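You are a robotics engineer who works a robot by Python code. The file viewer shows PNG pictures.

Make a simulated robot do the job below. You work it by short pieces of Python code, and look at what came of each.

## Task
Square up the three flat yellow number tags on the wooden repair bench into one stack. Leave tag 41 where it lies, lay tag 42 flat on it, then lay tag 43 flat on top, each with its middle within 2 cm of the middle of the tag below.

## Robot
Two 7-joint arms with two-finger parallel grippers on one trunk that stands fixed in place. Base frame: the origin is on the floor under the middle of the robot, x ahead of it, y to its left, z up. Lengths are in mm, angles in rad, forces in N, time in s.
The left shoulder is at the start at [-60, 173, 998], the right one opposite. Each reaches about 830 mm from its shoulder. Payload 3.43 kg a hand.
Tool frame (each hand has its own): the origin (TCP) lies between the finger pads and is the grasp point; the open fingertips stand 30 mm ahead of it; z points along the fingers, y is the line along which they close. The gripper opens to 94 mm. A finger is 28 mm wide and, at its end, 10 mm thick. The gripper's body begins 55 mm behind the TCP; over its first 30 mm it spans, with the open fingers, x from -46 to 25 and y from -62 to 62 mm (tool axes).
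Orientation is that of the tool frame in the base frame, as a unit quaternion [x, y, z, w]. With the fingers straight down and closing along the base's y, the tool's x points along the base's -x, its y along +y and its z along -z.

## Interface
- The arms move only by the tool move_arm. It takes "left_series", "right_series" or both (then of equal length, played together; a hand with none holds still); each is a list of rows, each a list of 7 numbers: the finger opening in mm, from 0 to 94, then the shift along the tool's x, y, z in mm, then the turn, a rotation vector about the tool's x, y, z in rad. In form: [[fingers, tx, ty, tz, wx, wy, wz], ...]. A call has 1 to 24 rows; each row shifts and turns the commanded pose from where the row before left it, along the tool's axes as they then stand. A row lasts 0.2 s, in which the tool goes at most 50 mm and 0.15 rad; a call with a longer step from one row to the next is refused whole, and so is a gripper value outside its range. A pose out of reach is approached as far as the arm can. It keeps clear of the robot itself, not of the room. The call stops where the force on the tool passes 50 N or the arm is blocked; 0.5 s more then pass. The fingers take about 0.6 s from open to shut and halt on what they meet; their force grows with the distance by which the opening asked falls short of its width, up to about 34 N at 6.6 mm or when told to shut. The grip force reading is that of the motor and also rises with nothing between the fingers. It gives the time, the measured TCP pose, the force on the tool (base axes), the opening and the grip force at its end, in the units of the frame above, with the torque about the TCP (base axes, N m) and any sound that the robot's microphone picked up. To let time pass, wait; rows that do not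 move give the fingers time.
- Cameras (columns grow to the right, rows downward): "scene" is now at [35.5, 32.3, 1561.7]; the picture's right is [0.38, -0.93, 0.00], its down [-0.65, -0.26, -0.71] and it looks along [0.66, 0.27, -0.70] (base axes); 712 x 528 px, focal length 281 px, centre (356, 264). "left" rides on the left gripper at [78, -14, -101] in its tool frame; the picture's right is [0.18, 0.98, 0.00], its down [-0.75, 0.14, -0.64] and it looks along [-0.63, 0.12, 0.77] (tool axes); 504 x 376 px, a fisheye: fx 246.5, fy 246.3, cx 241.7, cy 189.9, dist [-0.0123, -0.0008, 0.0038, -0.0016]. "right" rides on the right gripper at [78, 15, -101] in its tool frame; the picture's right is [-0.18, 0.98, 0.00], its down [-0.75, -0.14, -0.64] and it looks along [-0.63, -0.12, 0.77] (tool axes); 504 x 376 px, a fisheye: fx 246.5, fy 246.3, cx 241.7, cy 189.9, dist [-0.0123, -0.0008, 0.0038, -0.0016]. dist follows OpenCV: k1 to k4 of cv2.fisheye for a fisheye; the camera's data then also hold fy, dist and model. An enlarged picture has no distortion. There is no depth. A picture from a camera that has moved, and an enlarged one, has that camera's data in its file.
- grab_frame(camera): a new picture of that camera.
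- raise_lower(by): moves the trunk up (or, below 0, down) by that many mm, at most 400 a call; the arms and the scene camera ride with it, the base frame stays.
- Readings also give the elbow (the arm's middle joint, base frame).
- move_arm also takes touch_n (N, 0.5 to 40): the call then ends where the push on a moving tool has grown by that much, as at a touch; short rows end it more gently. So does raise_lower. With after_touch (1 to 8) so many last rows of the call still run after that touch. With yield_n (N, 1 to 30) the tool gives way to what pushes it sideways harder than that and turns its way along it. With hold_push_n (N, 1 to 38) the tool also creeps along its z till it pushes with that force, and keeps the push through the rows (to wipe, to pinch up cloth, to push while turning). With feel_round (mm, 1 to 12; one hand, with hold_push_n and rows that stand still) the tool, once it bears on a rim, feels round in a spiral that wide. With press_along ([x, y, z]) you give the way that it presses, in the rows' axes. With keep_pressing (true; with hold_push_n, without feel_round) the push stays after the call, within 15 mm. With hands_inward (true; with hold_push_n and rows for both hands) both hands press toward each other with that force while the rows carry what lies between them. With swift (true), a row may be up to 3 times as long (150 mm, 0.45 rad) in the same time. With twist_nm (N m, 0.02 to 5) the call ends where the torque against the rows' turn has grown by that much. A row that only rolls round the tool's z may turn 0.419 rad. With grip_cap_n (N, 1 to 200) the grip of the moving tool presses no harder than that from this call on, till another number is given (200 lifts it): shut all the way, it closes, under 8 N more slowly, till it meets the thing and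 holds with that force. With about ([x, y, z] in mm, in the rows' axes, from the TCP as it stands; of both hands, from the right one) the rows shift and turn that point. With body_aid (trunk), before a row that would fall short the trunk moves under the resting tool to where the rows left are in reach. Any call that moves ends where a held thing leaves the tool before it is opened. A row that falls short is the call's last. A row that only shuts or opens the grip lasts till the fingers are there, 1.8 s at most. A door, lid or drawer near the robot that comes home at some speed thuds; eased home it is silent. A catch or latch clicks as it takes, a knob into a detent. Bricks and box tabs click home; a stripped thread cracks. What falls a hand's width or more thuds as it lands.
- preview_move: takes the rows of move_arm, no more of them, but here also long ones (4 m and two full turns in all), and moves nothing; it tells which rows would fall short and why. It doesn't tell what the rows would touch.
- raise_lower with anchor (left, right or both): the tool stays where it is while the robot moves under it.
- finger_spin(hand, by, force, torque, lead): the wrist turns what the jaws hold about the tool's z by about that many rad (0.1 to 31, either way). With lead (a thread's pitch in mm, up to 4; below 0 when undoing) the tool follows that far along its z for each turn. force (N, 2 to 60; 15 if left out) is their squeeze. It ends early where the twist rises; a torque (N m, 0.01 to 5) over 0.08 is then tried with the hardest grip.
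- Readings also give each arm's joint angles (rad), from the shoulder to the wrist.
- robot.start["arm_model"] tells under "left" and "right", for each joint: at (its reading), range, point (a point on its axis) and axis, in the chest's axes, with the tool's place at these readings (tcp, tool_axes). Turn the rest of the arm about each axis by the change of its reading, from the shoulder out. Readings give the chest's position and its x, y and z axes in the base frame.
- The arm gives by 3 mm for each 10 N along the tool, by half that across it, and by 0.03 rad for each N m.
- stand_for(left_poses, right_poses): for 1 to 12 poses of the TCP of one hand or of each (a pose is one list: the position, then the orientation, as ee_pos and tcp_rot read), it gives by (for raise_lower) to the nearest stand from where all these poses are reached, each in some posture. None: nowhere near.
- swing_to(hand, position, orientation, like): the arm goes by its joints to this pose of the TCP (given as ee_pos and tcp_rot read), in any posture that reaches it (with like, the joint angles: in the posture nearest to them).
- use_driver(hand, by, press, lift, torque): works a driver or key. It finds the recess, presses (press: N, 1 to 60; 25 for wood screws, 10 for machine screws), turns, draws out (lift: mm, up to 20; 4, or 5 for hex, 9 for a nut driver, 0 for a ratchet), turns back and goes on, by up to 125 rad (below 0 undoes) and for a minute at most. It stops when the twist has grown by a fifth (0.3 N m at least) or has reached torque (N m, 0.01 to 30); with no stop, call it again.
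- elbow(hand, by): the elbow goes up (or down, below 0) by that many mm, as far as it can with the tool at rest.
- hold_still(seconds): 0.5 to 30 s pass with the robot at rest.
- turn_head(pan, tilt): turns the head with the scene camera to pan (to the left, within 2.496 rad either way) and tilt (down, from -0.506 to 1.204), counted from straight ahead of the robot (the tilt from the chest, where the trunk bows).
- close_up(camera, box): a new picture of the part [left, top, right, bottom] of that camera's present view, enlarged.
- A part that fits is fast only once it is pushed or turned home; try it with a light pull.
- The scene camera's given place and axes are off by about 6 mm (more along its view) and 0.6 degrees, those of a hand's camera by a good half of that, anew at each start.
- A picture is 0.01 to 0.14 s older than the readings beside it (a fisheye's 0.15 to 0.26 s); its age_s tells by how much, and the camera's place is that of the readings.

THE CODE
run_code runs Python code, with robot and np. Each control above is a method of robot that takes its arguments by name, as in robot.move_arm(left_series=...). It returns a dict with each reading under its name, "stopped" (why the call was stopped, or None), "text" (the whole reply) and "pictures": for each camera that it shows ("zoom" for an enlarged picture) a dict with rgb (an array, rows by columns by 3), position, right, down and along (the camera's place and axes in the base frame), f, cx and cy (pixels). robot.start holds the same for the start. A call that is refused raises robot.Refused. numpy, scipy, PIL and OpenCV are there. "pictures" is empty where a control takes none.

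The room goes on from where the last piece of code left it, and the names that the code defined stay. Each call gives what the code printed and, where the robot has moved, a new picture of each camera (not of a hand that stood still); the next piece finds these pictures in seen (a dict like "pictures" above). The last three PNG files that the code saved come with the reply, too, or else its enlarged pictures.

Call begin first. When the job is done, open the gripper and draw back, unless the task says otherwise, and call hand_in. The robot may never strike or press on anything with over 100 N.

Request:
begin()

```text
The code runs in /workdir/runs/start0.
time_s: 0.0
left_ee_pos: [56.8, 526.5, 1062.4]
left_tcp_rot: [0.001, 1.0, -0.001, -0.001]
left_wrist_force: [-0.6, 0.1, 0.7]
left_wrist_torque: [-0.01, 0.01, 0.01]
left_finger_gap: 94.1
left_gripper_force: 0.2
left_joint angles: [0.885, -0.265, -0.271, 1.719, -0.073, 1.3, -1.18]
left_elbow: [-52.6, 252.6, 1314.0]
right_ee_pos: [291.4, 55.9, 1149.7]
right_tcp_rot: [0.0, 1.0, 0.0, 0.0]
right_wrist_force: [0.3, 0.1, 0.9]
right_wrist_torque: [-0.02, 0.0, -0.02]
right_finger_gap: 93.9
right_gripper_force: 0.1
right_joint angles: [-0.977, 0.417, -0.157, 1.204, -0.283, 1.679, 0.794]
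right_elbow: [79.8, -145.2, 1292.7]
trunk travel left (down, up): [-275.0, 60.0]
chest position: [-89.2, 0.4, 1002.0]
chest axes: [[0.9891, 0.0, -0.1472], [0.0, 1.0, 0.0], [0.1472, 0.0, 0.9891]]
head pan, tilt: [0.386, 0.777]
at 0 s; pictures: scene, right, left
```

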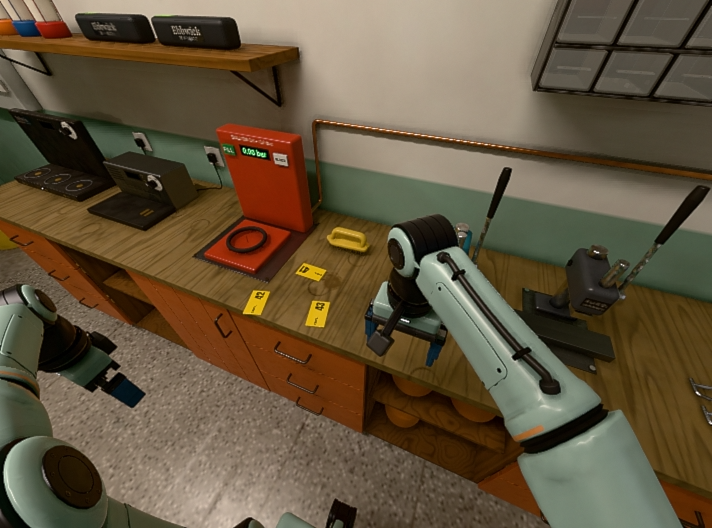

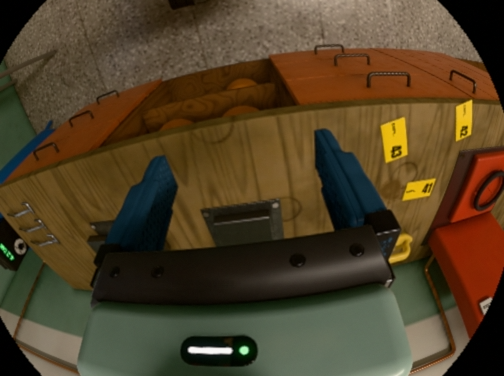

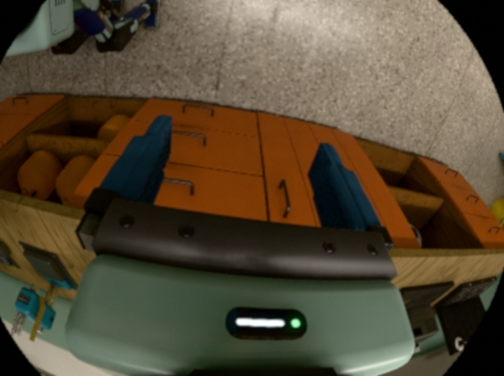

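```python
print(robot.start.keys())
for k,v in robot.start['pictures'].items():
    print(k,{a:(b if a!='rgb' else b.shape) for a,b in v.items()})
print(robot.start['arm_model'])
z=robot.close_up(camera='scene',box=[225,235,365,340])
z1=z['pictures']['zoom']
print({a:(b if a!='rgb' else b.shape) for a,b in z1.items()})
z=robot.close_up(camera='right',box=[360,85,500,215])
z2=z['pictures']['zoom']
print({a:(b if a!='rgb' else b.shape) for a,b in z2.items()})
```

```text
dict_keys(['stopped', 'text', 'time_s', 'left_ee_pos', 'left_tcp_rot', 'left_wrist_force', 'left_wrist_torque', 'left_finger_gap', 'left_gripper_force', 'left_joint angles', 'left_elbow', 'right_ee_pos', 'right_tcp_rot', 'right_wrist_force', 'right_wrist_torque', 'right_finger_gap', 'right_gripper_force', 'right_joint angles', 'right_elbow', 'trunk travel left (down, up)', 'chest position', 'chest axes', 'head pan, tilt', 'pictures', 'arm_model'])
scene {'position': array([  35.5,   32.3, 1561.7]), 'right': array([ 0.3766, -0.9264,  0.    ]), 'down': array([-0.649 , -0.2638, -0.7136]), 'along': array([ 0.6611,  0.2687, -0.7005]), 'f': 280.7, 'cx': 356.0, 'cy': 264.0, 'age_s': 0.037, 'rgb': (528, 712, 3)}
right {'position': array([ 214.8,   70.7, 1250.6]), 'right': array([0.1856, 0.9826, 0.001 ]), 'down': array([ 0.7525, -0.1428,  0.643 ]), 'along': array([ 0.632 , -0.1186, -0.7658]), 'f': 246.5, 'cx': 241.7, 'cy': 189.9, 'fy': 246.3, 'dist': array([-0.0123, -0.0008,  0.0038, -0.0016]), 'model': 'fisheye', 'age_s': 0.217, 'rgb': (376, 504, 3)}
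left {'position': array([ -18.4,  511.9, 1162.9]), 'right': array([-1.851e-01,  9.827e-01,  9.000e-04]), 'down': array([0.7536, 0.1414, 0.6419]), 'along': array([ 0.6307,  0.1195, -0.7668]), 'f': 246.5, 'cx': 241.7, 'cy': 189.9, 'fy': 246.3, 'dist': array([-0.0123, -0.0008,  0.0038, -0.0016]), 'model': 'fisheye', 'age_s': 0.185, 'rgb': (376, 504, 3)}
{'left': {'at': [0.88523, -0.26477, -0.26965, 1.71845, -0.07295, 1.3001, -1.17932], 'range': [[-2.25147, 2.25147], [-1.46608, 2.05949], [-2.56563, 2.56563], [0.03491, 2.56563], [-2.86234, 2.86234], [-2.00713, 2.00713], [-3.00197, 3.00197]], 'point': [[30.0, 119.2, -148.5], [30.0, 173.4, 0.0], [14.0, 187.1, 94.4], [-9.8, 251.5, 312.3], [24.7, 346.1, 326.1], [106.3, 526.3, 283.5], [116.6, 526.3, 214.3]], 'axis': [[0.0, 0.3429, 0.9394], [-0.7741, 0.5947, -0.2171], [0.1657, -0.1407, -0.9761], [-0.9089, 0.3623, -0.2065], [-0.4029, -0.8906, 0.2107], [-0.9143, 0.3814, -0.1363], [-0.1472, 0.0004, 0.9891]], 'slides': [False, False, False, False, False, False, False], 'tcp': [136.5, 526.2, 80.7], 'tool_axes': [[-0.9891, -0.0002, -0.1472], [-0.0001, 1.0, -0.0004], [0.1472, -0.0004, -0.9891]]}, 'right': {'at': [-0.97738, 0.41713, -0.15673, 1.20515, -0.28292, 1.67848, 0.79447], 'range': [[-2.25147, 2.25147], [-1.46608, 2.05949], [-2.56563, 2.56563], [0.03491, 2.56563], [-2.86234, 2.86234], [-2.00713, 2.00713], [-3.00197, 3.00197]], 'point': [[30.0, -119.2, -148.5], [30.0, -173.4, 0.0], [51.9, -173.2, 94.2], [125.6, -145.9, 308.7], [189.1, -87.9, 362.8], [325.4, 55.6, 405.1], [335.7, 55.6, 335.9]], 'axis': [[0.0, 0.3429, -0.9394], [-0.8291, 0.5253, 0.1917], [0.2265, 0.002, 0.974], [-0.7391, 0.6517, 0.1706], [0.6735, 0.7091, 0.209], [-0.7054, 0.701, -0.105], [0.1473, 0.0, -0.9891]], 'slides': [False, False, False, False, False, False, False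], 'tcp': [355.6, 55.6, 202.3], 'tool_axes': [[-0.9891, 0.0004, -0.1473], [0.0004, 1.0, 0.0001], [0.1473, 0.0, -0.9891]]}}
{'position': array([  35.5,   32.3, 1561.7]), 'right': array([ 0.3766, -0.9264,  0.    ]), 'down': array([-0.649 , -0.2638, -0.7136]), 'along': array([ 0.6611,  0.2687, -0.7005]), 'f': 1411.7, 'cx': 662.7, 'cy': 145.8, 'age_s': 0.037, 'rgb': (528, 712, 3)}
{'position': array([ 214.8,   70.7, 1250.6]), 'right': array([0.1856, 0.9826, 0.001 ]), 'down': array([ 0.7525, -0.1428,  0.643 ]), 'along': array([ 0.632 , -0.1186, -0.7658]), 'f': 217.3, 'cx': 37.9, 'cy': 465.8, 'age_s': 0.217, 'rgb': (504, 504, 3)}
at 0 s; pictures: 002_zoom.png, 003_zoom.png
```

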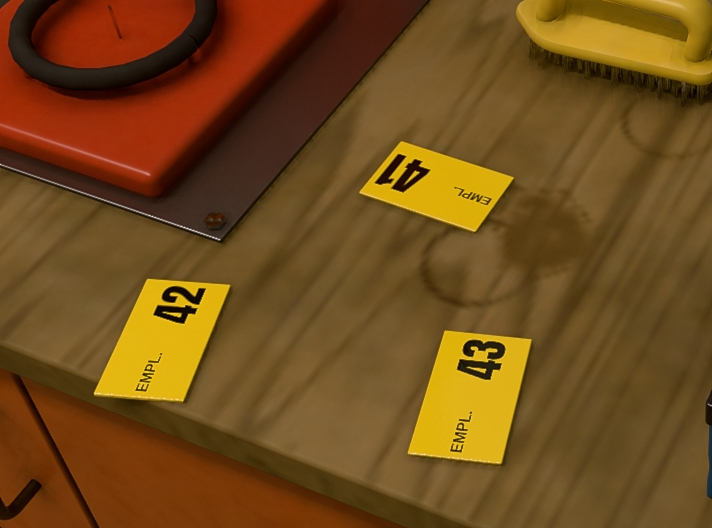

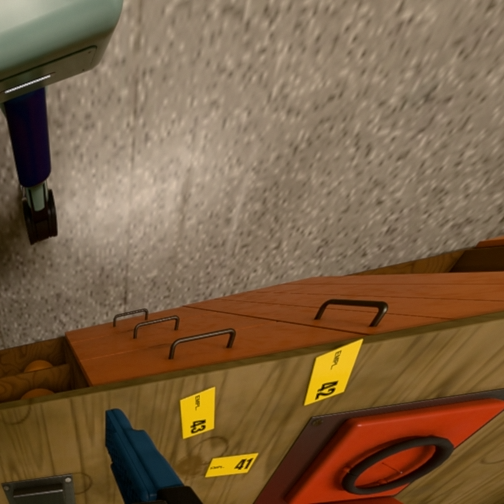

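```python
import cv2
from scipy.spatial.transform import Rotation as Rot
from PIL import Image
def ray(p,u,v):
    if p.get('model')=='fisheye':
        K=np.array([[p['f'],0,p['cx']],[0,p['fy'],p['cy']],[0,0,1.]])
        q=cv2.fisheye.undistortPoints(np.array([[[u,v]]],float),K,np.array(p['dist'],float))[0,0]
        x,y=q
    else:
        x=(u-p['cx'])/p['f'];y=(v-p['cy'])/p['f']
    d=x*np.array(p['right'])+y*np.array(p['down'])+np.array(p['along'])
    return np.array(p['position'],float),d/np.linalg.norm(d)
def onz(p,u,v,z):
    o,d=ray(p,u,v);return o+d*(z-o[2])/d[2]
def tri(*rs):
    A=np.zeros((3,3));b=np.zeros(3)
    for o,d in rs:
        M=np.eye(3)-np.outer(d,d);A+=M;b+=M@o
    x=np.linalg.solve(A,b)
    return x,[np.linalg.norm(np.cross(x-o,d)) for o,d in rs]
def proj(p,X):
    d=np.array(X,float)-p['position']
    c=np.array([d@p['right'],d@p['down'],d@p['along']])
    if p.get('model')=='fisheye':
        K=np.array([[p['f'],0,p['cx']],[0,p['fy'],p['cy']],[0,0,1.]])
        return cv2.fisheye.projectPoints(c.reshape(1,1,3),np.zeros(3),np.zeros(3),K,np.array(p['dist'],float))[0].ravel()
    return np.array([p['cx']+p['f']*c[0]/c[2],p['cy']+p['f']*c[1]/c[2]])
np.set_printoptions(precision=2,suppress=True)
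S={'42':[(95,394),(184,401),(230,285),(148,279)],'43':[(408,453),(501,463),(532,339),(445,331)],'41':[(360,192),(476,231),(514,178),(401,141)]}
R={'42':[(319,357),(363,339),(344,392),(305,405)],'43':[(180,396),(216,387),(214,429),(183,438)],'41':[(253,470),(206,477),(212,458),(258,453)]}
R['42']=[R['42'][i] for i in (1,0,3,2)]
R['43']=[R['43'][i] for i in (1,0,3,2)]
R['41']=[(258,453),(212,458),(206,477),(253,470)]
for k in S:
    for a,b in zip(S[k],R[k]):
        print(k,tri(ray(z1,*a),ray(z2,*b)))
```

```text
42 (array([356.53, 511.17, 898.89]), [np.float64(3.2874729753370016), np.float64(3.2874729753368936)])
42 (array([368.1 , 456.56, 906.18]), [np.float64(3.4098446275844503), np.float64(3.40984462758447)])
42 (array([447.75, 480.11, 907.09]), [np.float64(2.7528244194714953), np.float64(2.7528244194714397)])
42 (array([434.87, 530.43, 905.33]), [np.float64(3.4024625094873695), np.float64(3.4024625094872474)])
43 (array([385.52, 322.49, 907.98]), [np.float64(4.249796818898994), np.float64(4.24979681889885)])
43 (array([396.13, 273.08, 905.18]), [np.float64(0.4913960985958771), np.float64(0.4913960985958535)])
43 (array([470.51, 288.28, 919.05]), [np.float64(2.0458840541293264), np.float64(2.0458840541292473)])
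43 (array([460.06, 337.99, 917.35]), [np.float64(3.7877122718523935), np.float64(3.7877122718523575)])
41 (array([539.68, 443.93, 911.9 ]), [np.float64(1.9470971371983476), np.float64(1.9470971371985215)])
41 (array([536.02, 359.37, 913.09]), [np.float64(1.307523539771911), np.float64(1.3075235397717984)])
41 (array([572.85, 350.53, 927.89]), [np.float64(0.889182105694178), np.float64(0.8891821056941277)])
41 (array([567.46, 429.86, 933.3 ]), [np.float64(1.966596123288764), np.float64(1.9665961232888602)])
at 0 s; pictures: none, as the robot has not moved
```

```python
z=robot.close_up(camera='scene',box=[85,355,165,415])
z=robot.close_up(camera='scene',box=[355,295,455,375])
z=robot.close_up(camera='scene',box=[235,280,295,325])
```

```text
at 0 s; pictures: 004_zoom.png, 005_zoom.png, 006_zoom.png
```

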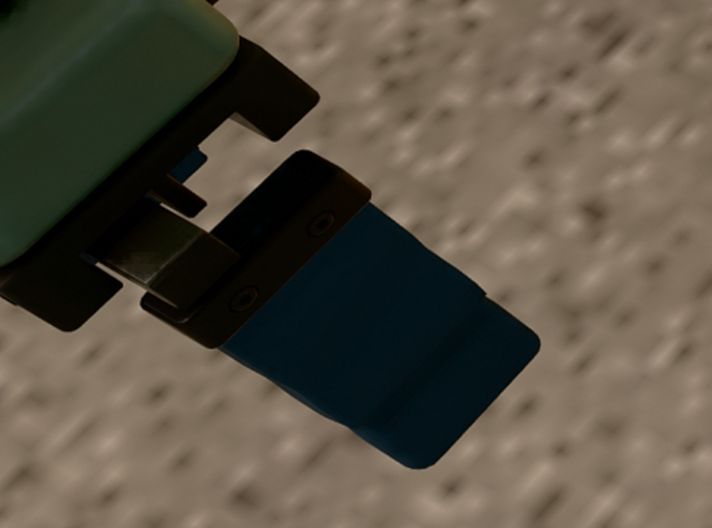

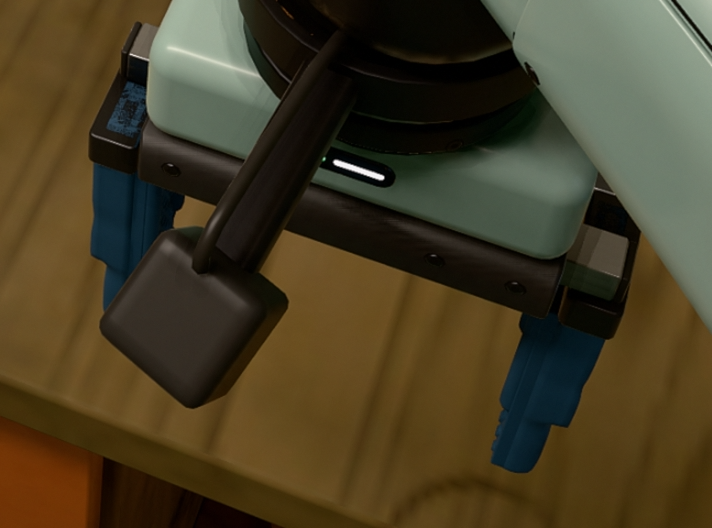

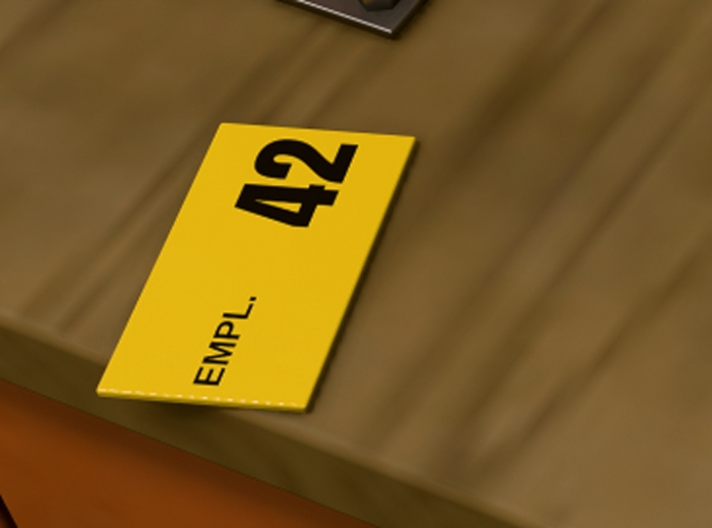

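```python
for k in S:
    P=np.array([onz(z1,*a,907) for a in S[k]]);print(k,P.mean(0),[round(np.linalg.norm(P[i]-P[(i+1)%4]),1) for i in range(4)],P[:,:2].tolist())
last=dict(robot.start)
def upd(r):
    global last
    last={**last,**r};return r
def pose(h):
    return np.array(last[h+'_ee_pos'],float),Rot.from_quat(last[h+'_tcp_rot'])
def down(yaw_deg):
    return Rot.from_euler('z',yaw_deg,degrees=True)*Rot.from_quat([0,1,0,0])
def rows_to(h,p,Rt=None,g=None,step=30,astep=0.12,start=None):
    p0,R0=start if start is not None else pose(h)
    if Rt is None:Rt=R0
    if g is None:g=min(94,last[h+'_finger_gap'])
    p=np.array(p,float)
    rv=(R0.inv()*Rt).as_rotvec()
    n=int(max(1,np.ceil(np.linalg.norm(p-p0)/step),np.ceil(np.linalg.norm(rv)/astep)))
    rows=[];Rc=R0
    for i in range(n):
        t=Rc.inv().apply((p-p0)/n)
        rows.append([float(g),*map(float,t),*map(float,rv/n)])
        Rc=Rc*Rot.from_rotvec(rv/n)
    return rows
def rep(h,r):
    p,Rr=pose(h)
    e=(Rr*Rot.from_quat([0,1,0,0]).inv()).as_euler('xyz',degrees=True)
    print(h,'t',r.get('time_s'),'pos',p,'rpy',e,'F',r.get(h+'_wrist_force'),'T',r.get(h+'_wrist_torque'),'gap',r.get(h+'_finger_gap'),'gf',r.get(h+'_gripper_force'),'stop',r['stopped'])
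def go(h,p,Rt=None,g=None,step=30,astep=0.12,**kw):
    rows=rows_to(h,p,Rt,g,step,astep)
    for i in range(0,len(rows),24):
        r=upd(robot.move_arm(**{h+'_series':rows[i:i+24]},**kw))
        if r['stopped']:break
    rep(h,r)
    return r
rows=rows_to('left',[400,495,1030],down(15),94)
print(robot.preview_move(left_series=rows)['text'])
print(robot.stand_for(left_poses=[[400,495,935,*down(15).as_quat()],[428,305,935,*down(12).as_quat()],[555,397,935,*down(90).as_quat()],[555,397,1020,*down(90).as_quat()]])['text'])
```

```text
42 [396.86 491.56 907.  ] [np.float64(51.3), np.float64(84.4), np.float64(50.8), np.float64(84.5)] [[349.03268842910177, 503.81747866489513], [363.8945872780202, 454.6768096681132], [444.5889208499936, 479.57785110977164], [429.9046611183715, 528.1830509796799]]
43 [428.65 307.65 907.  ] [np.float64(51.3), np.float64(84.4), np.float64(51.5), np.float64(84.0)] [[381.2346969358689, 321.8140848340799], [394.5767410678054, 272.27786435047017], [476.3191977477934, 293.4436779463288], [462.46173610442537, 343.07482201156364]]
41 [565.54 404.38 907.  ] [np.float64(84.5), np.float64(50.4), np.float64(84.9), np.float64(50.9)] [[541.1943580622853, 447.1847902133608], [539.2472910762986, 362.7433440834128], [589.5906478433569, 361.36344782215275], [592.1171515350277, 446.21091707284575]]
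every row is in reach
by: None
at 0 s; pictures: scene
```

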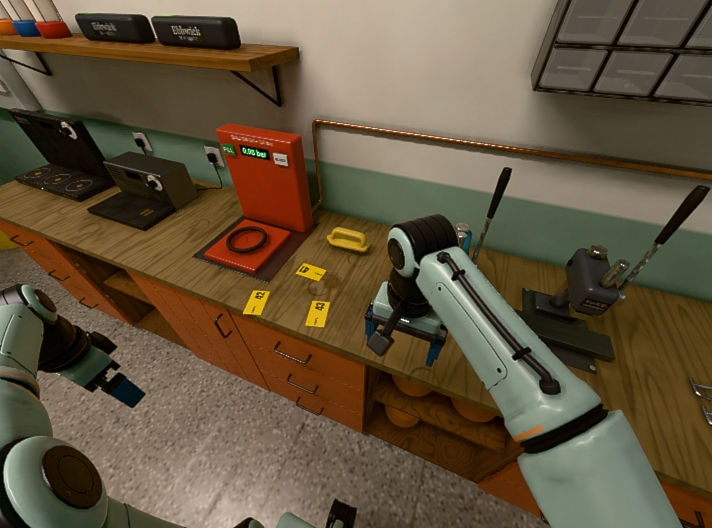

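```python
def sf(h,p,Rr):
    return robot.stand_for(**{h+'_poses':[[*map(float,p),*map(float,Rr.as_quat())]]})['text'].replace('\n',' ')
for h in ['left','right']:
    for p,y in [([397,491,935],16),([428,307,935],15),([565,404,935],90),([565,404,935],-90),([565,404,935],0),([565,404,980],90)]:
        print(h,p,y,sf(h,p,down(y)))
for p,y in [([397,491,935],16),([428,307,935],15),([565,404,935],90),([565,404,935],-90),([565,404,935],0)]:
    print(p,y,robot.preview_move(left_series=rows_to('left',p,down(y),94,step=60,astep=0.2))['text'])
```

```text
left [397, 491, 935] 16 by: 0.0
left [428, 307, 935] 15 by: 0.0
left [565, 404, 935] 90 by: None
left [565, 404, 935] -90 by: None
left [565, 404, 935] 0 by: None
left [565, 404, 980] 90 by: None
right [397, 491, 935] 16 by: None
right [428, 307, 935] 15 by: None
right [565, 404, 935] 90 by: None
right [565, 404, 935] -90 by: None
right [565, 404, 935] 0 by: None
right [565, 404, 980] 90 by: None
[397, 491, 935] 16 every row is in reach
[428, 307, 935] 15 every row is in reach
[565, 404, 935] 90 left hand would fall short: row 8, 9 (row 8: the arm is stretched; short by 22.0 mm and 0.07 rad; no clear posture reaches the last pose from here; with body_aid the robot looks for a place from which the rows are in reach)
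[565, 404, 935] -90 left hand would fall short: row 8, 9 (row 8: the arm is stretched; short by 21.0 mm and 0.052 rad; no clear posture reaches the last pose from here; with body_aid the robot looks for a place from which the rows are in reach)
[565, 404, 935] 0 left hand would fall short: row 8, 9 (row 8: the arm is stretched; short by 21.0 mm and 0.0 rad; no clear posture reaches the last pose from here; with body_aid the robot looks for a place from which the rows are in reach)
at 0 s; pictures: scene
```

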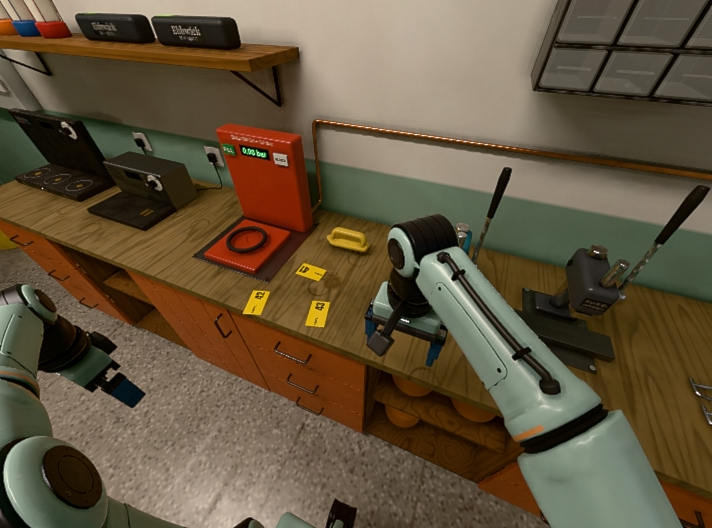

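```python
def lean(yaw,tilt):
    # fingers lean toward heading yaw by tilt (about the closing axis)
    return Rot.from_euler('z',yaw,degrees=True)*Rot.from_euler('y',-tilt,degrees=True)*Rot.from_quat([0,1,0,0])
print(lean(0,20).as_matrix())
for t in [12,15,18,20,25]:
    print(t,[sf('left',p,lean(y,t)) for p,y in [([565,404,938],0),([565,404,975],0),([397,491,938],-74),([397,491,980],-74),([397,491,938],106),([428,307,938],-75),([428,307,938],105)]])
r=go('left',[400,470,1040],lean(0,10),94)
```

```text
[[-0.94  0.    0.34]
 [ 0.    1.    0.  ]
 [-0.34  0.   -0.94]]
12 ['by: None', 'by: None', 'by: 0.0', 'by: None', 'by: 0.0', 'by: 0.0', 'by: 0.0']
15 ['by: None', 'by: None', 'by: 0.0', 'by: None', 'by: 0.0', 'by: 0.0', 'by: 0.0']
18 ['by: None', 'by: None', 'by: None', 'by: None', 'by: 0.0', 'by: 0.0', 'by: 0.0']
20 ['by: None', 'by: None', 'by: None', 'by: None', 'by: 0.0', 'by: 0.0', 'by: 0.0']
25 ['by: None', 'by: None', 'by: None', 'by: None', 'by: 0.0', 'by: 0.0', 'by: 0.0']
left t 3.0 pos [ 400.3  469.  1039.8] rpy [ 0.22 -9.76  0.1 ] F [0.6, -0.1, -0.4] T [0.01, -0.01, -0.02] gap 94.1 gf 0.0 stop None
at 3 s; pictures: scene, left
```

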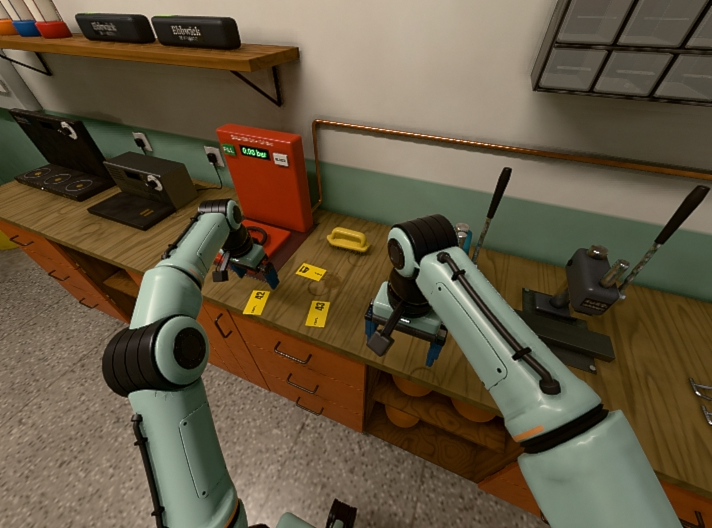

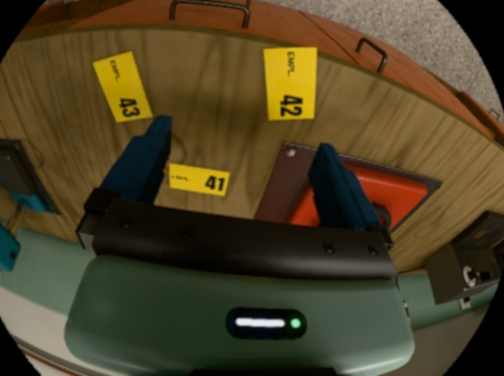

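```python
def pv(p,Rr,h='left'):
    return robot.preview_move(**{h+'_series':rows_to(h,p,Rr,94,step=40,astep=0.2)})['text']
for t in [15,20,25,30,35,40]:
    for p in ([565,404,938],[565,404,965]):
        print(t,p,pv(p,lean(0,t)),sf('left',p,lean(0,t)))
print(last['chest position'],last['left_joint angles'],last['left_elbow'])
a1=robot.close_up(camera='left',box=[235,25,345,135])['pictures']['zoom']
a2=robot.close_up(camera='left',box=[70,35,180,145])['pictures']['zoom']
a3=robot.close_up(camera='left',box=[150,130,250,230])['pictures']['zoom']
for a in (a1,a2,a3):print({k:(b if k!='rgb' else b.shape) for k,b in a.items()})
```

```text
15 [565, 404, 938] left hand would fall short: row 6 (row 6: the arm is stretched; short by 16.0 mm and 0.0 rad; the last pose is in reach with the trunk moved by 50.0 mm; with body_aid the robot looks for a place from which the rows are in reach) by: None
15 [565, 404, 965] left hand would fall short: row 5 (row 5: the arm is stretched; short by 29.0 mm and 0.017 rad; the last pose is in reach with the trunk moved by 50.0 mm; with body_aid the robot looks for a place from which the rows are in reach) by: None
20 [565, 404, 938] every row is in reach by: None
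20 [565, 404, 965] every row is in reach by: None
25 [565, 404, 938] every row is in reach by: None
25 [565, 404, 965] every row is in reach by: None
30 [565, 404, 938] every row is in reach by: 0.0
30 [565, 404, 965] every row is in reach by: 0.0
35 [565, 404, 938] every row is in reach by: 0.0
35 [565, 404, 965] every row is in reach by: 0.0
40 [565, 404, 938] every row is in reach by: 0.0
40 [565, 404, 965] every row is in reach by: 0.0
[-89.3, 0.4, 1002.0] [0.497, 0.328, 0.115, 1.049, -0.227, 1.333, -0.445] [97.3, 332.3, 1230.9]
{'position': array([ 308.1,  455.6, 1126.9]), 'right': array([-0.18,  0.98, -0.03]), 'down': array([0.63, 0.14, 0.76]), 'along': array([ 0.75,  0.12, -0.65]), 'f': 789.2, 'cx': 50.9, 'cy': 682.7, 'age_s': 0.164, 'rgb': (504, 504, 3)}
{'position': array([ 308.1,  455.6, 1126.9]), 'right': array([-0.18,  0.98, -0.03]), 'down': array([0.63, 0.14, 0.76]), 'along': array([ 0.75,  0.12, -0.65]), 'f': 650.8, 'cx': 672.4, 'cy': 616.8, 'age_s': 0.164, 'rgb': (504, 504, 3)}
{'position': array([ 308.1,  455.6, 1126.9]), 'right': array([-0.18,  0.98, -0.03]), 'down': array([0.63, 0.14, 0.76]), 'along': array([ 0.75,  0.12, -0.65]), 'f': 1160.8, 'cx': 463.8, 'cy': 303.0, 'age_s': 0.164, 'rgb': (504, 504, 3)}
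at 3 s; pictures: scene, 089_zoom.png, 090_zoom.png, 091_zoom.png
```

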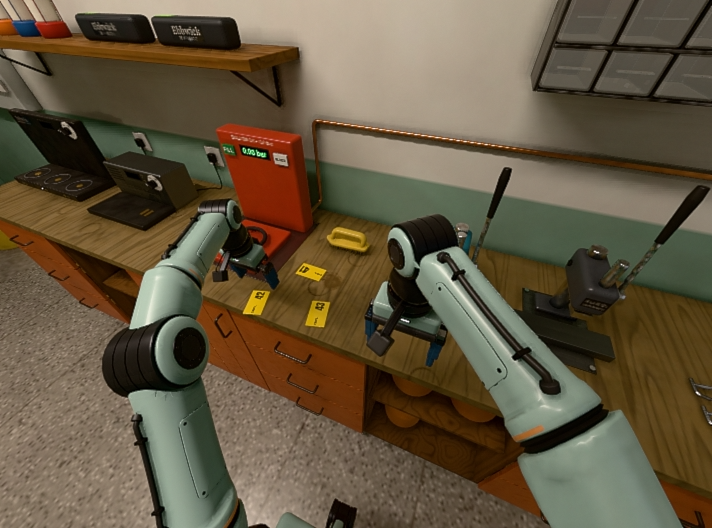

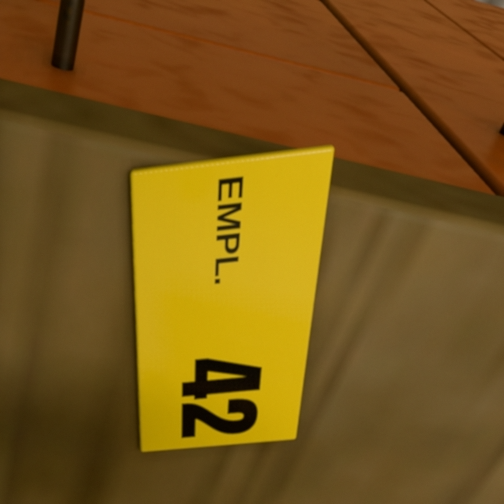

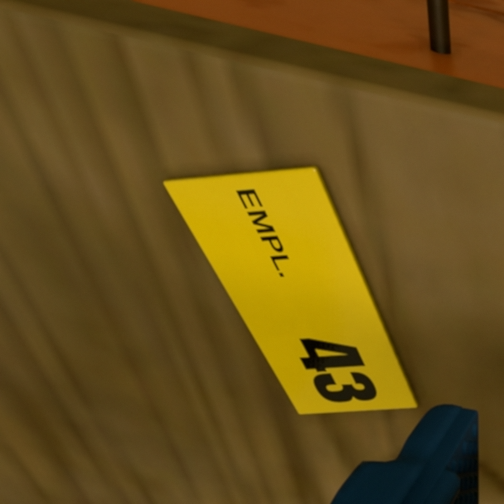

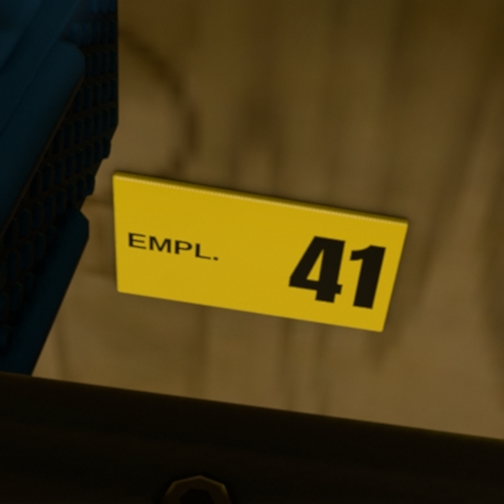

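```python
L={'42':(a1,[(334,149),(132,173),(141,451),(297,439)]),'43':(a2,[(317,168),(164,182),(299,414),(417,407)]),'41':(a3,[(408,224),(113,177),(118,291),(383,331)])}
def desc(k,P):
    P=np.array(P)
    e=[P[(i+1)%4]-P[i] for i in range(4)]
    print(k,'c',P.mean(0),'len',[round(float(np.linalg.norm(x)),1) for x in e],'ang',[round(float(np.degrees(np.arctan2(x[1],x[0]))),1) for x in e])
for zz in (902,907,912):
    for k,(p,c) in L.items():desc(k,[onz(p,*a,zz) for a in c])
for k,(p,c) in L.items():
    print(k,[tri(ray(z1,*a),ray(p,*b))[0] for a,b in zip(S[k],c)])
r=upd(robot.raise_lower(by=50));rep('left',r);print(r['chest position'],r['chest axes'])
r=go('left',[440,405,965],lean(0,20),30)
r=go('left',[440,405,925],lean(0,20),30,step=2,touch_n=2.5)
print(r['text'])
```

```text
42 c [403.54 517.13 902.  ] len [48.9, 80.1, 49.7, 80.4] ang [-72.9, 17.1, 106.7, -162.3]
43 c [434.47 342.96 902.  ] len [49.0, 80.1, 48.7, 80.1] ang [-74.7, 15.0, 105.2, -165.2]
41 c [563.85 436.12 902.  ] len [80.4, 48.1, 80.5, 48.6] ang [-90.8, -0.8, 88.8, 179.3]
42 c [401.41 515.77 907.  ] len [47.8, 78.3, 48.6, 78.6] ang [-72.9, 17.1, 106.7, -162.3]
43 c [431.66 345.47 907.  ] len [47.9, 78.3, 47.6, 78.3] ang [-74.7, 15.0, 105.2, -165.2]
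41 c [558.17 436.55 907.  ] len [78.6, 47.0, 78.7, 47.6] ang [-90.8, -0.8, 88.8, 179.3]
42 c [399.29 514.4  912.  ] len [46.8, 76.5, 47.5, 76.8] ang [-72.9, 17.1, 106.7, -162.3]
43 c [428.85 347.97 912.  ] len [46.8, 76.5, 46.5, 76.6] ang [-74.7, 15.0, 105.2, -165.2]
41 c [552.48 436.99 912.  ] len [76.8, 45.9, 76.9, 46.5] ang [-90.8, -0.8, 88.8, 179.3]
42 [array([370.63, 541.63, 856.7 ]), array([386.43, 486.22, 858.7 ]), array([478.22, 515.84, 854.22]), array([471.55, 580.98, 837.18])]
43 [array([402.76, 340.1 , 865.64]), array([416.37, 286.71, 867.66]), array([505.28, 310.09, 866.23]), array([491.83, 363.76, 864.28])]
41 [array([581.56, 479.74, 858.61]), array([575.4 , 385.95, 863.61]), array([629.72, 385.04, 864.03]), array([635.12, 478.17, 861.03])]
left t 4.5 pos [ 398.7  470.2 1089.8] rpy [  0.22 -10.1    0.1 ] F [0.3, -0.1, 0.2] T [0.04, 0.0, 0.05] gap 94.1 gf 0.1 stop None
[-61.0, 0.0, 1053.6] [[0.9962, 0.0, -0.0876], [0.0, 1.0, 0.0], [0.0876, 0.0, 0.9962]]
left t 6.0 pos [441.4 405.2 965. ] rpy [ -0.04 -19.92   0.24] F [-0.1, 1.0, 0.3] T [-0.02, 0.03, -0.02] gap 30.1 gf 0.0 stop None
left t 10.7 pos [441.3 404.8 925.7] rpy [ -0.08 -19.81  -0.22] F [0.0, 0.1, -0.3] T [-0.01, 0.0, 0.02] gap 30.1 gf 0.1 stop None
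time_s: 10.7
left_ee_pos: [441.3, 404.8, 925.7]
left_tcp_rot: [0.002, 0.985, -0.001, 0.172]
left_wrist_force: [0.0, 0.1, -0.3]
left_wrist_torque: [-0.01, 0.0, 0.02]
left_finger_gap: 30.1
left_gripper_force: 0.1
left_joint angles: [0.429, 0.391, -0.007, 1.672, -0.19, 0.546, -0.382]
left_elbow: [135.0, 330.8, 1282.3]
right_ee_pos: [293.1, 56.0, 1200.1]
right_tcp_rot: [0.0, 1.0, -0.001, 0.0]
right_wrist_force: [0.7, 0.0, -0.4]
right_wrist_torque: [-0.01, 0.0, 0.0]
right_finger_gap: 93.9
right_gripper_force: 0.0
right_joint angles: [-0.892, 0.377, -0.026, 1.339, -0.284, 1.639, 0.862]
right_elbow: [90.7, -159.7, 1349.5]
left joints allow a turn about the tool's z of: [3.142, -4.363]
trunk travel left (down, up): [-325.0, 10.0]
chest position: [-60.0, 0.1, 1053.4]
chest axes: [[0.9961, 0.0, -0.0883], [0.0, 1.0, 0.0], [0.0883, 0.0, 0.9961]]
head pan, tilt: [0.386, 0.777]
at 11 s; pictures: scene, right, left
```

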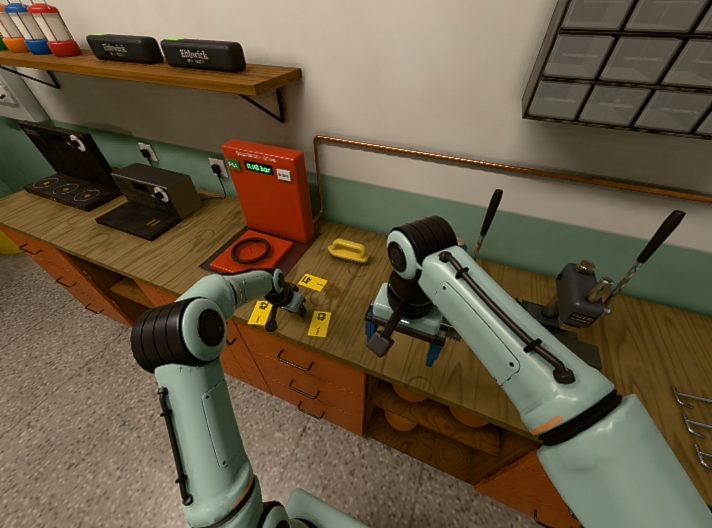

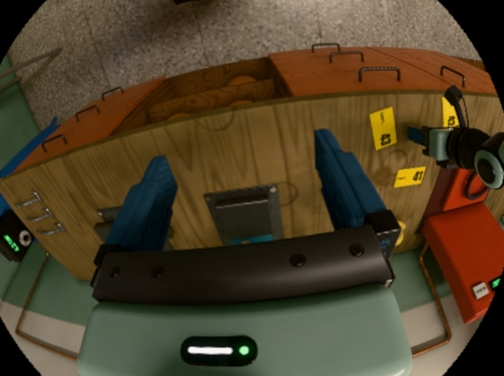

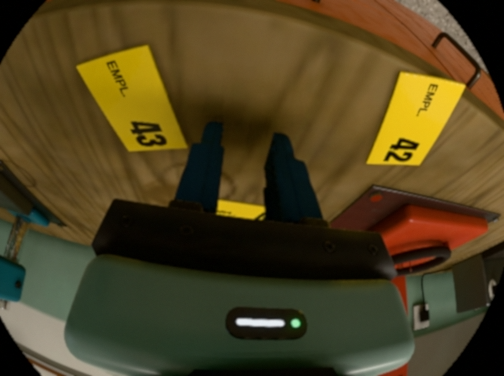

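```python
pL=seen['left']
r=go('left',[441,405,885],lean(0,20),30,step=2,touch_n=2.5)
```

```text
left t 13.0 pos [440.7 404.5 912.9] rpy [ -0.06 -19.81  -0.34] F [0.2, 0.2, -0.8] T [0.0, -0.06, -0.02] gap 30.1 gf 0.0 stop stopped in row 9 (left hand): the force on the tool changed by as much as was asked; the commanded pose now lies on the row's line, as far along as the tool got
at 13 s; pictures: scene, left
```

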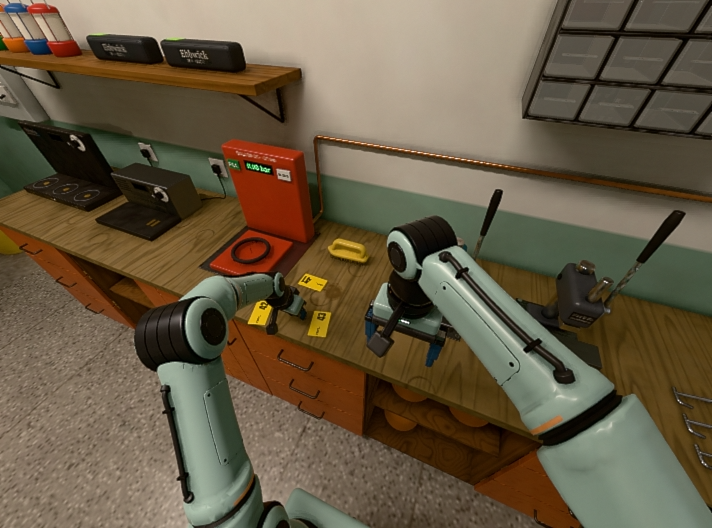

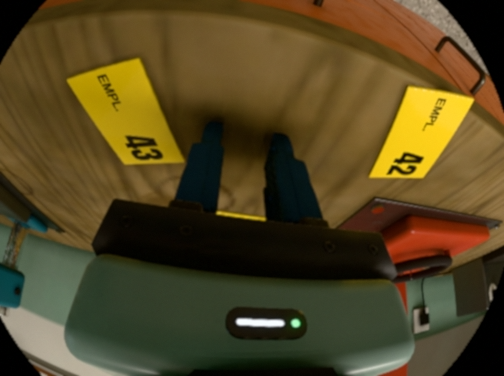

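```python
def step(h,d,g=None,nstill=2,**kw):
    p,Rr=pose(h)
    if g is None:g=G[h]
    G[h]=g
    rows=[[g,*map(float,Rr.inv().apply(d)),0,0,0]]+[[g,0,0,0,0,0,0]]*nstill
    r=upd(robot.move_arm(**{h+'_series':rows},**kw));rep(h,r);return r
G={'left':30,'right':94}
for i in range(4):
    r=step('left',[0,0,-0.6],nstill=3)
    if r['left_wrist_force'][2]>5:break
r=step('left',[0,0,15])
for k,(p,c) in L.items():desc(k,[onz(p,*a,882) for a in c])
for k in S:desc(k,[onz(z1,*a,882) for a in S[k]])
```

```text
left t 13.8 pos [440.8 404.6 912.9] rpy [ -0.08 -19.81  -0.22] F [-1.9, -1.1, 1.8] T [0.02, 0.1, 0.06] gap 30.1 gf 0.0 stop None
left t 14.7 pos [440.9 404.7 912.9] rpy [ -0.08 -19.81  -0.22] F [-2.3, -0.7, 2.5] T [0.02, 0.06, 0.04] gap 30.1 gf 0.0 stop None
left t 15.6 pos [440.8 404.6 912.9] rpy [ -0.08 -20.04  -0.22] F [-0.3, 0.2, 3.9] T [0.0, 0.06, 0.03] gap 30.1 gf 0.1 stop None
left t 16.5 pos [440.8 404.6 912.9] rpy [ -0.08 -20.04  -0.22] F [-1.2, -1.0, 4.4] T [0.04, 0.06, 0.0] gap 30.1 gf 0.0 stop None
left t 17.3 pos [441.6 405.9 925.4] rpy [ -0.2  -19.92  -0.2 ] F [-0.1, 0.6, 0.5] T [-0.04, -0.01, 0.0] gap 30.5 gf 0.0 stop None
42 c [412.02 522.61 882.  ] len [53.3, 87.2, 54.1, 87.5] ang [-72.9, 17.1, 106.7, -162.3]
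43 c [445.71 332.95 882.  ] len [53.3, 87.2, 53.0, 87.2] ang [-74.7, 15.0, 105.2, -165.2]
41 c [586.6  434.39 882.  ] len [87.6, 52.4, 87.6, 53.0] ang [-90.8, -0.8, 88.8, 179.3]
42 c [410.65 509.1  882.  ] len [53.3, 87.7, 52.7, 87.7] ang [-73.2, 17.1, 106.8, -163.2]
43 c [443.66 318.17 882.  ] len [53.3, 87.7, 53.5, 87.2] ang [-74.9, 14.5, 105.6, -165.3]
41 c [585.78 418.58 882.  ] len [87.7, 52.3, 88.1, 52.9] ang [-91.3, -1.6, 88.3, 178.9]
at 17 s; pictures: scene, left
```

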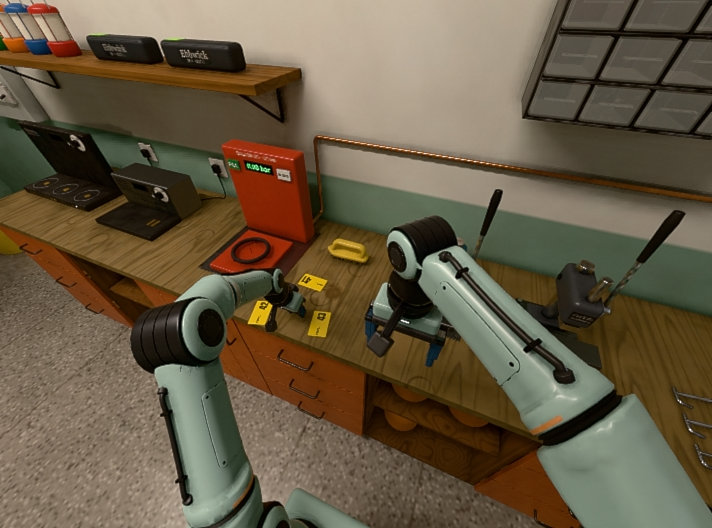

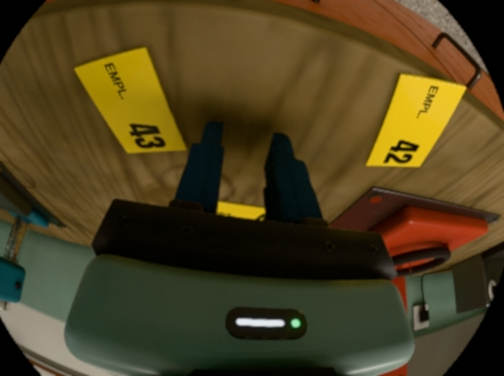

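```python
r=go('left',[441,405,975],lean(0,20),94);G['left']=94
for t in [20,23,26,30]:
    for p in ([590,434,915],[590,434,940]):
        print(t,p,pv(p,lean(0,t)))
for t in [23,26,30]:
  for y in (-73,107):
    for p in ([412,521,913],[412,521,945]):
        print(t,y,p,pv(p,lean(y,t)))
for t in [26]:
  for y in (-75,105):
    for p in ([445,332,913],[445,332,945]):
        print(t,y,p,pv(p,lean(y,t)))
```

```text
left t 18.4 pos [439.8 402.8 974.9] rpy [ -0.12 -20.04   0.02] F [-0.3, -0.2, -0.3] T [0.01, -0.03, -0.01] gap 94.1 gf 0.0 stop None
20 [590, 434, 915] every row is in reach
20 [590, 434, 940] every row is in reach
23 [590, 434, 915] every row is in reach
23 [590, 434, 940] every row is in reach
26 [590, 434, 915] every row is in reach
26 [590, 434, 940] every row is in reach
30 [590, 434, 915] every row is in reach
30 [590, 434, 940] every row is in reach
23 -73 [412, 521, 913] every row is in reach
23 -73 [412, 521, 945] every row is in reach
23 107 [412, 521, 913] every row is in reach
23 107 [412, 521, 945] every row is in reach
26 -73 [412, 521, 913] every row is in reach
26 -73 [412, 521, 945] every row is in reach
26 107 [412, 521, 913] every row is in reach
26 107 [412, 521, 945] every row is in reach
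30 -73 [412, 521, 913] every row is in reach
30 -73 [412, 521, 945] every row is in reach
30 107 [412, 521, 913] every row is in reach
30 107 [412, 521, 945] every row is in reach
26 -75 [445, 332, 913] every row is in reach
26 -75 [445, 332, 945] every row is in reach
26 105 [445, 332, 913] every row is in reach
26 105 [445, 332, 945] every row is in reach
at 18 s; pictures: scene, left
```

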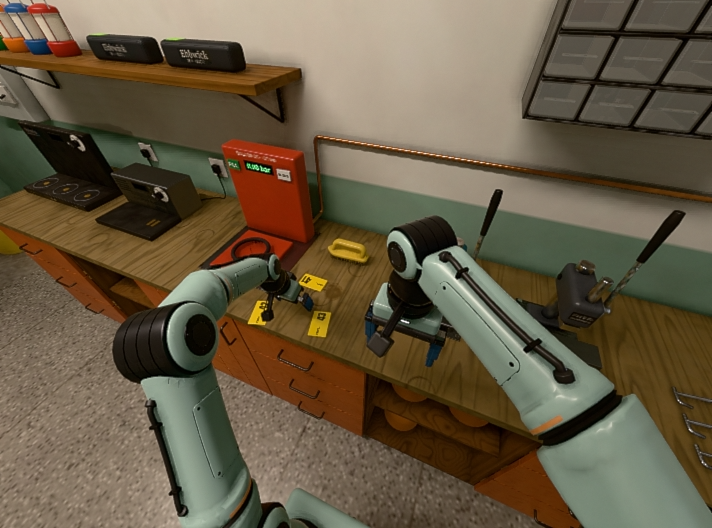

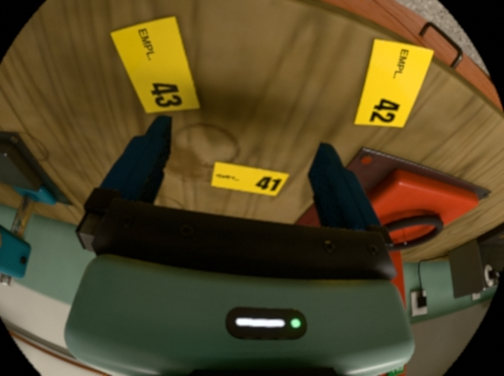

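```python
def projN(p,X):
    d=np.array(X,float)-p['position']
    c=np.stack([d@p['right'],d@p['down'],d@p['along']],-1)
    if p.get('model')=='fisheye':
        rr=np.hypot(c[...,0],c[...,1]);th=np.arctan2(rr,c[...,2]);k=p['dist']
        td=th*(1+k[0]*th**2+k[1]*th**4+k[2]*th**6+k[3]*th**8)
        return np.stack([p['cx']+p['f']*td*c[...,0]/rr,p['cy']+p['fy']*td*c[...,1]/rr],-1)
    return np.stack([p['cx']+p['f']*c[...,0]/c[...,2],p['cy']+p['f']*c[...,1]/c[...,2]],-1)
def ortho(p,c,z=882,half=80,res=0.25):
    n=int(2*half/res);i=(np.arange(n)-n/2)*res
    X=np.stack(np.broadcast_arrays(c[0]-i[:,None],c[1]-i[None,:],z),-1)
    uv=projN(p,X).astype(np.float32)
    return cv2.remap(np.ascontiguousarray(p['rgb']),uv[...,0],uv[...,1],cv2.INTER_LINEAR)
def findtag(p,c,z=882,half=80,res=0.25,save=None):
    im=ortho(p,c,z,half,res);n=im.shape[0]
    f=im.astype(float);s=cv2.GaussianBlur((f[...,0]+f[...,1])/2-f[...,2],(0,0),1)
    hi=np.percentile(s,95);lo=np.percentile(s,40)
    m=(s>(hi+lo)/2).astype(np.uint8)
    cs,_=cv2.findContours(m,cv2.RETR_EXTERNAL,cv2.CHAIN_APPROX_NONE)
    cs=[q for q in cs if cv2.contourArea(q)*res*res>800]
    q=min(cs,key=lambda q:np.linalg.norm(q.reshape(-1,2).mean(0)-n/2))
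    box=cv2.boxPoints(cv2.minAreaRect(q))
    P=np.stack([c[0]-(box[:,1]-n/2)*res,c[1]-(box[:,0]-n/2)*res],-1)
    e=[P[1]-P[0],P[2]-P[1]];e.sort(key=lambda x:-np.linalg.norm(x))
    ang=(np.degrees(np.arctan2(e[0][1],e[0][0]))+45)%180-45
    print('tag c',P.mean(0),'size %.1f x %.1f ang %.1f'%(np.linalg.norm(e[0]),np.linalg.norm(e[1]),ang))
    if save:
        cv2.polylines(im,[box.round().astype(np.int32)],True,(255,0,0),1);Image.fromarray(im).save(save)
    return P.mean(0),ang
def zoomat(cam,X,half=50):
    p=robot.grab_frame(camera=cam)['pictures'][cam]
    u,v=projN(p,np.array(X,float));H,W=p['rgb'].shape[:2]
    b=[max(0,int(u-half)),max(0,int(v-half)),min(W,int(u+half)),min(H,int(v+half))]
    return robot.close_up(camera=cam,box=b)['pictures']['zoom']
p=seen['left']
for c in [(412,522),(445,333),(586,434)]:findtag(p,c)
r=go('left',[580,434,945],lean(-1,20),94)
p41=robot.grab_frame(camera='left')['pictures']['left']
c41,a41=findtag(p41,(586,434),save='o41.png')
ref41=zoomat('scene',[586,419,882],45)
```

```text
tag c [411.81 518.08] size 87.3 x 53.6 ang 16.9
tag c [444.84 330.94] size 85.6 x 53.3 ang 15.6
tag c [582.41 430.56] size 86.7 x 53.9 ang 89.2
left t 20.1 pos [580.8 435.1 945.9] rpy [  0.19 -19.81  -1.08] F [0.4, 0.6, -0.5] T [0.0, 0.03, 0.05] gap 94.1 gf 0.0 stop None
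tag c [588.14 432.14] size 86.4 x 52.0 ang 89.1
at 20 s; pictures: scene, left, o41.png
```

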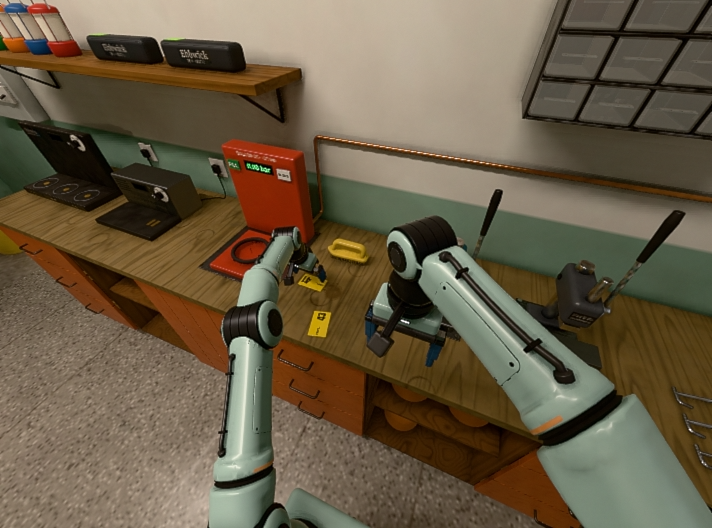

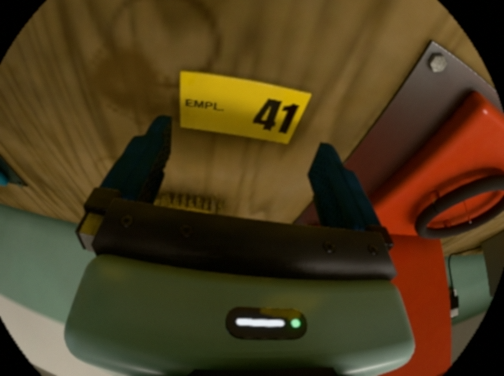

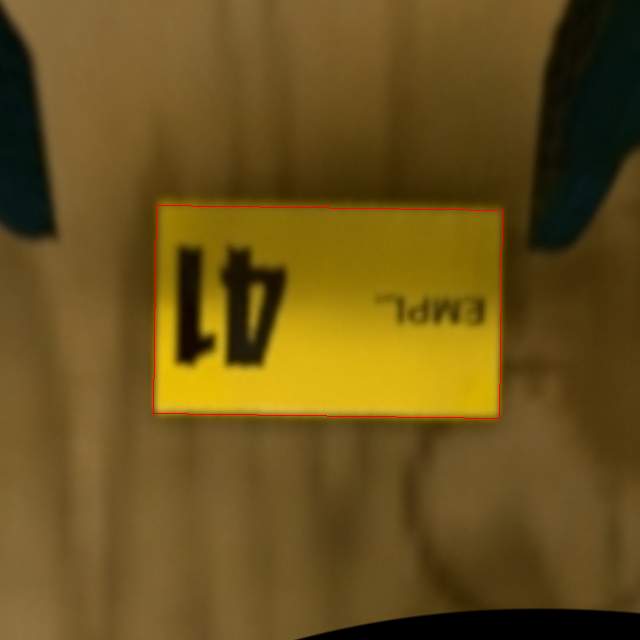

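```python
r=go('left',[430,470,975],lean(-1,20),94)
r=go('left',[412,520,945],lean(-73,20),94,astep=0.1)
p=robot.grab_frame(camera='left')['pictures']['left']
c42,a42=findtag(p,(412,520),save='o42.png')
print(last['left_joint angles'])
```

```text
left t 21.8 pos [429.7 469.5 973.4] rpy [  0.05 -20.51  -0.94] F [-0.2, 0.1, 0.1] T [0.0, -0.01, 0.02] gap 94.1 gf 0.1 stop None
left t 25.1 pos [411.4 519.2 945.5] rpy [ -0.32 -20.13 -72.84] F [0.2, -0.5, -0.9] T [-0.03, -0.02, 0.0] gap 94.1 gf 0.0 stop None
tag c [410.56 524.66] size 85.2 x 52.4 ang 17.0
[0.831, 0.744, 0.311, 0.82, -0.112, 1.447, -1.929]
at 25 s; pictures: scene, left, o42.png
```

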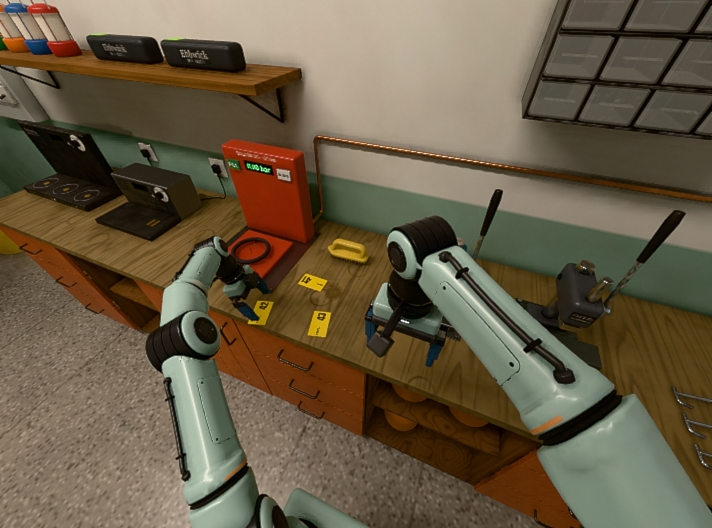

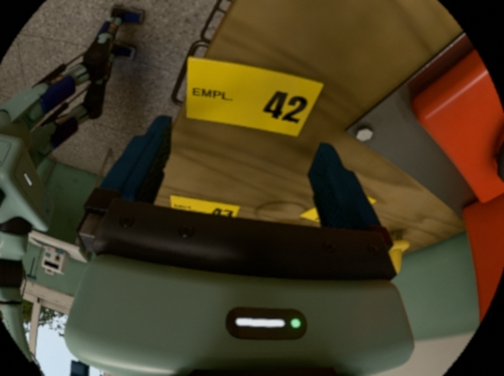

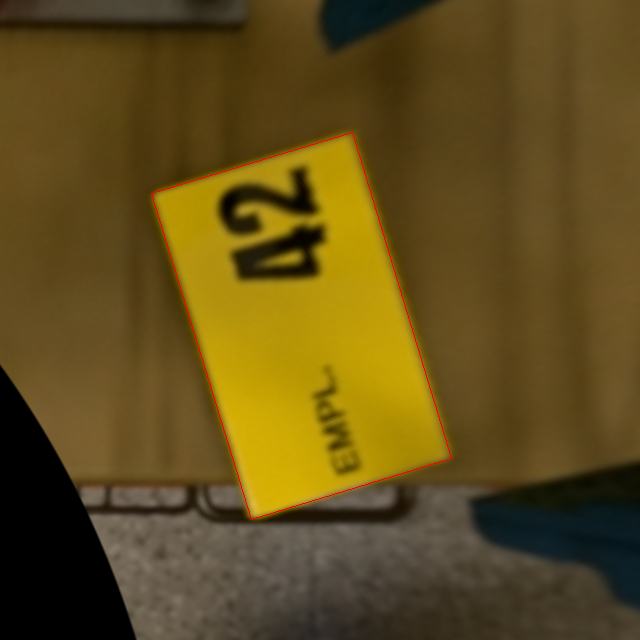

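```python
r=go('left',[410.6,523.5,920],lean(-73,20),94,step=6)
p=robot.grab_frame(camera='left')['pictures']['left']
c42,a42=findtag(p,(412,520),save='o42.png')
P,Rr=pose('left')
zz=robot.close_up(camera='left',box=[140,50,360,215])['pictures']['zoom']
im=zz['rgb'].copy()
for s in (-1,1):
    for x in (14,-14):
        u=projN(zz,P+Rr.apply([x,s*47,30]));cv2.circle(im,tuple(int(round(t)) for t in u),2,(255,0,0),-1)
Image.fromarray(im).resize((im.shape[1]*2,im.shape[0]*2),Image.BICUBIC).save('z.png')
print('tag in tool',Rr.inv().apply(np.array([*c42,882])-P))
```

```text
left t 26.7 pos [410.4 525.7 919.8] rpy [  0.08 -19.69 -72.85] F [0.0, -0.4, -0.3] T [0.0, 0.0, 0.04] gap 94.1 gf 0.0 stop None
tag c [411.11 526.75] size 83.6 x 51.9 ang 17.0
tag in tool [13.48  0.94 35.32]
at 27 s; pictures: scene, left, o42.png, z.png
```

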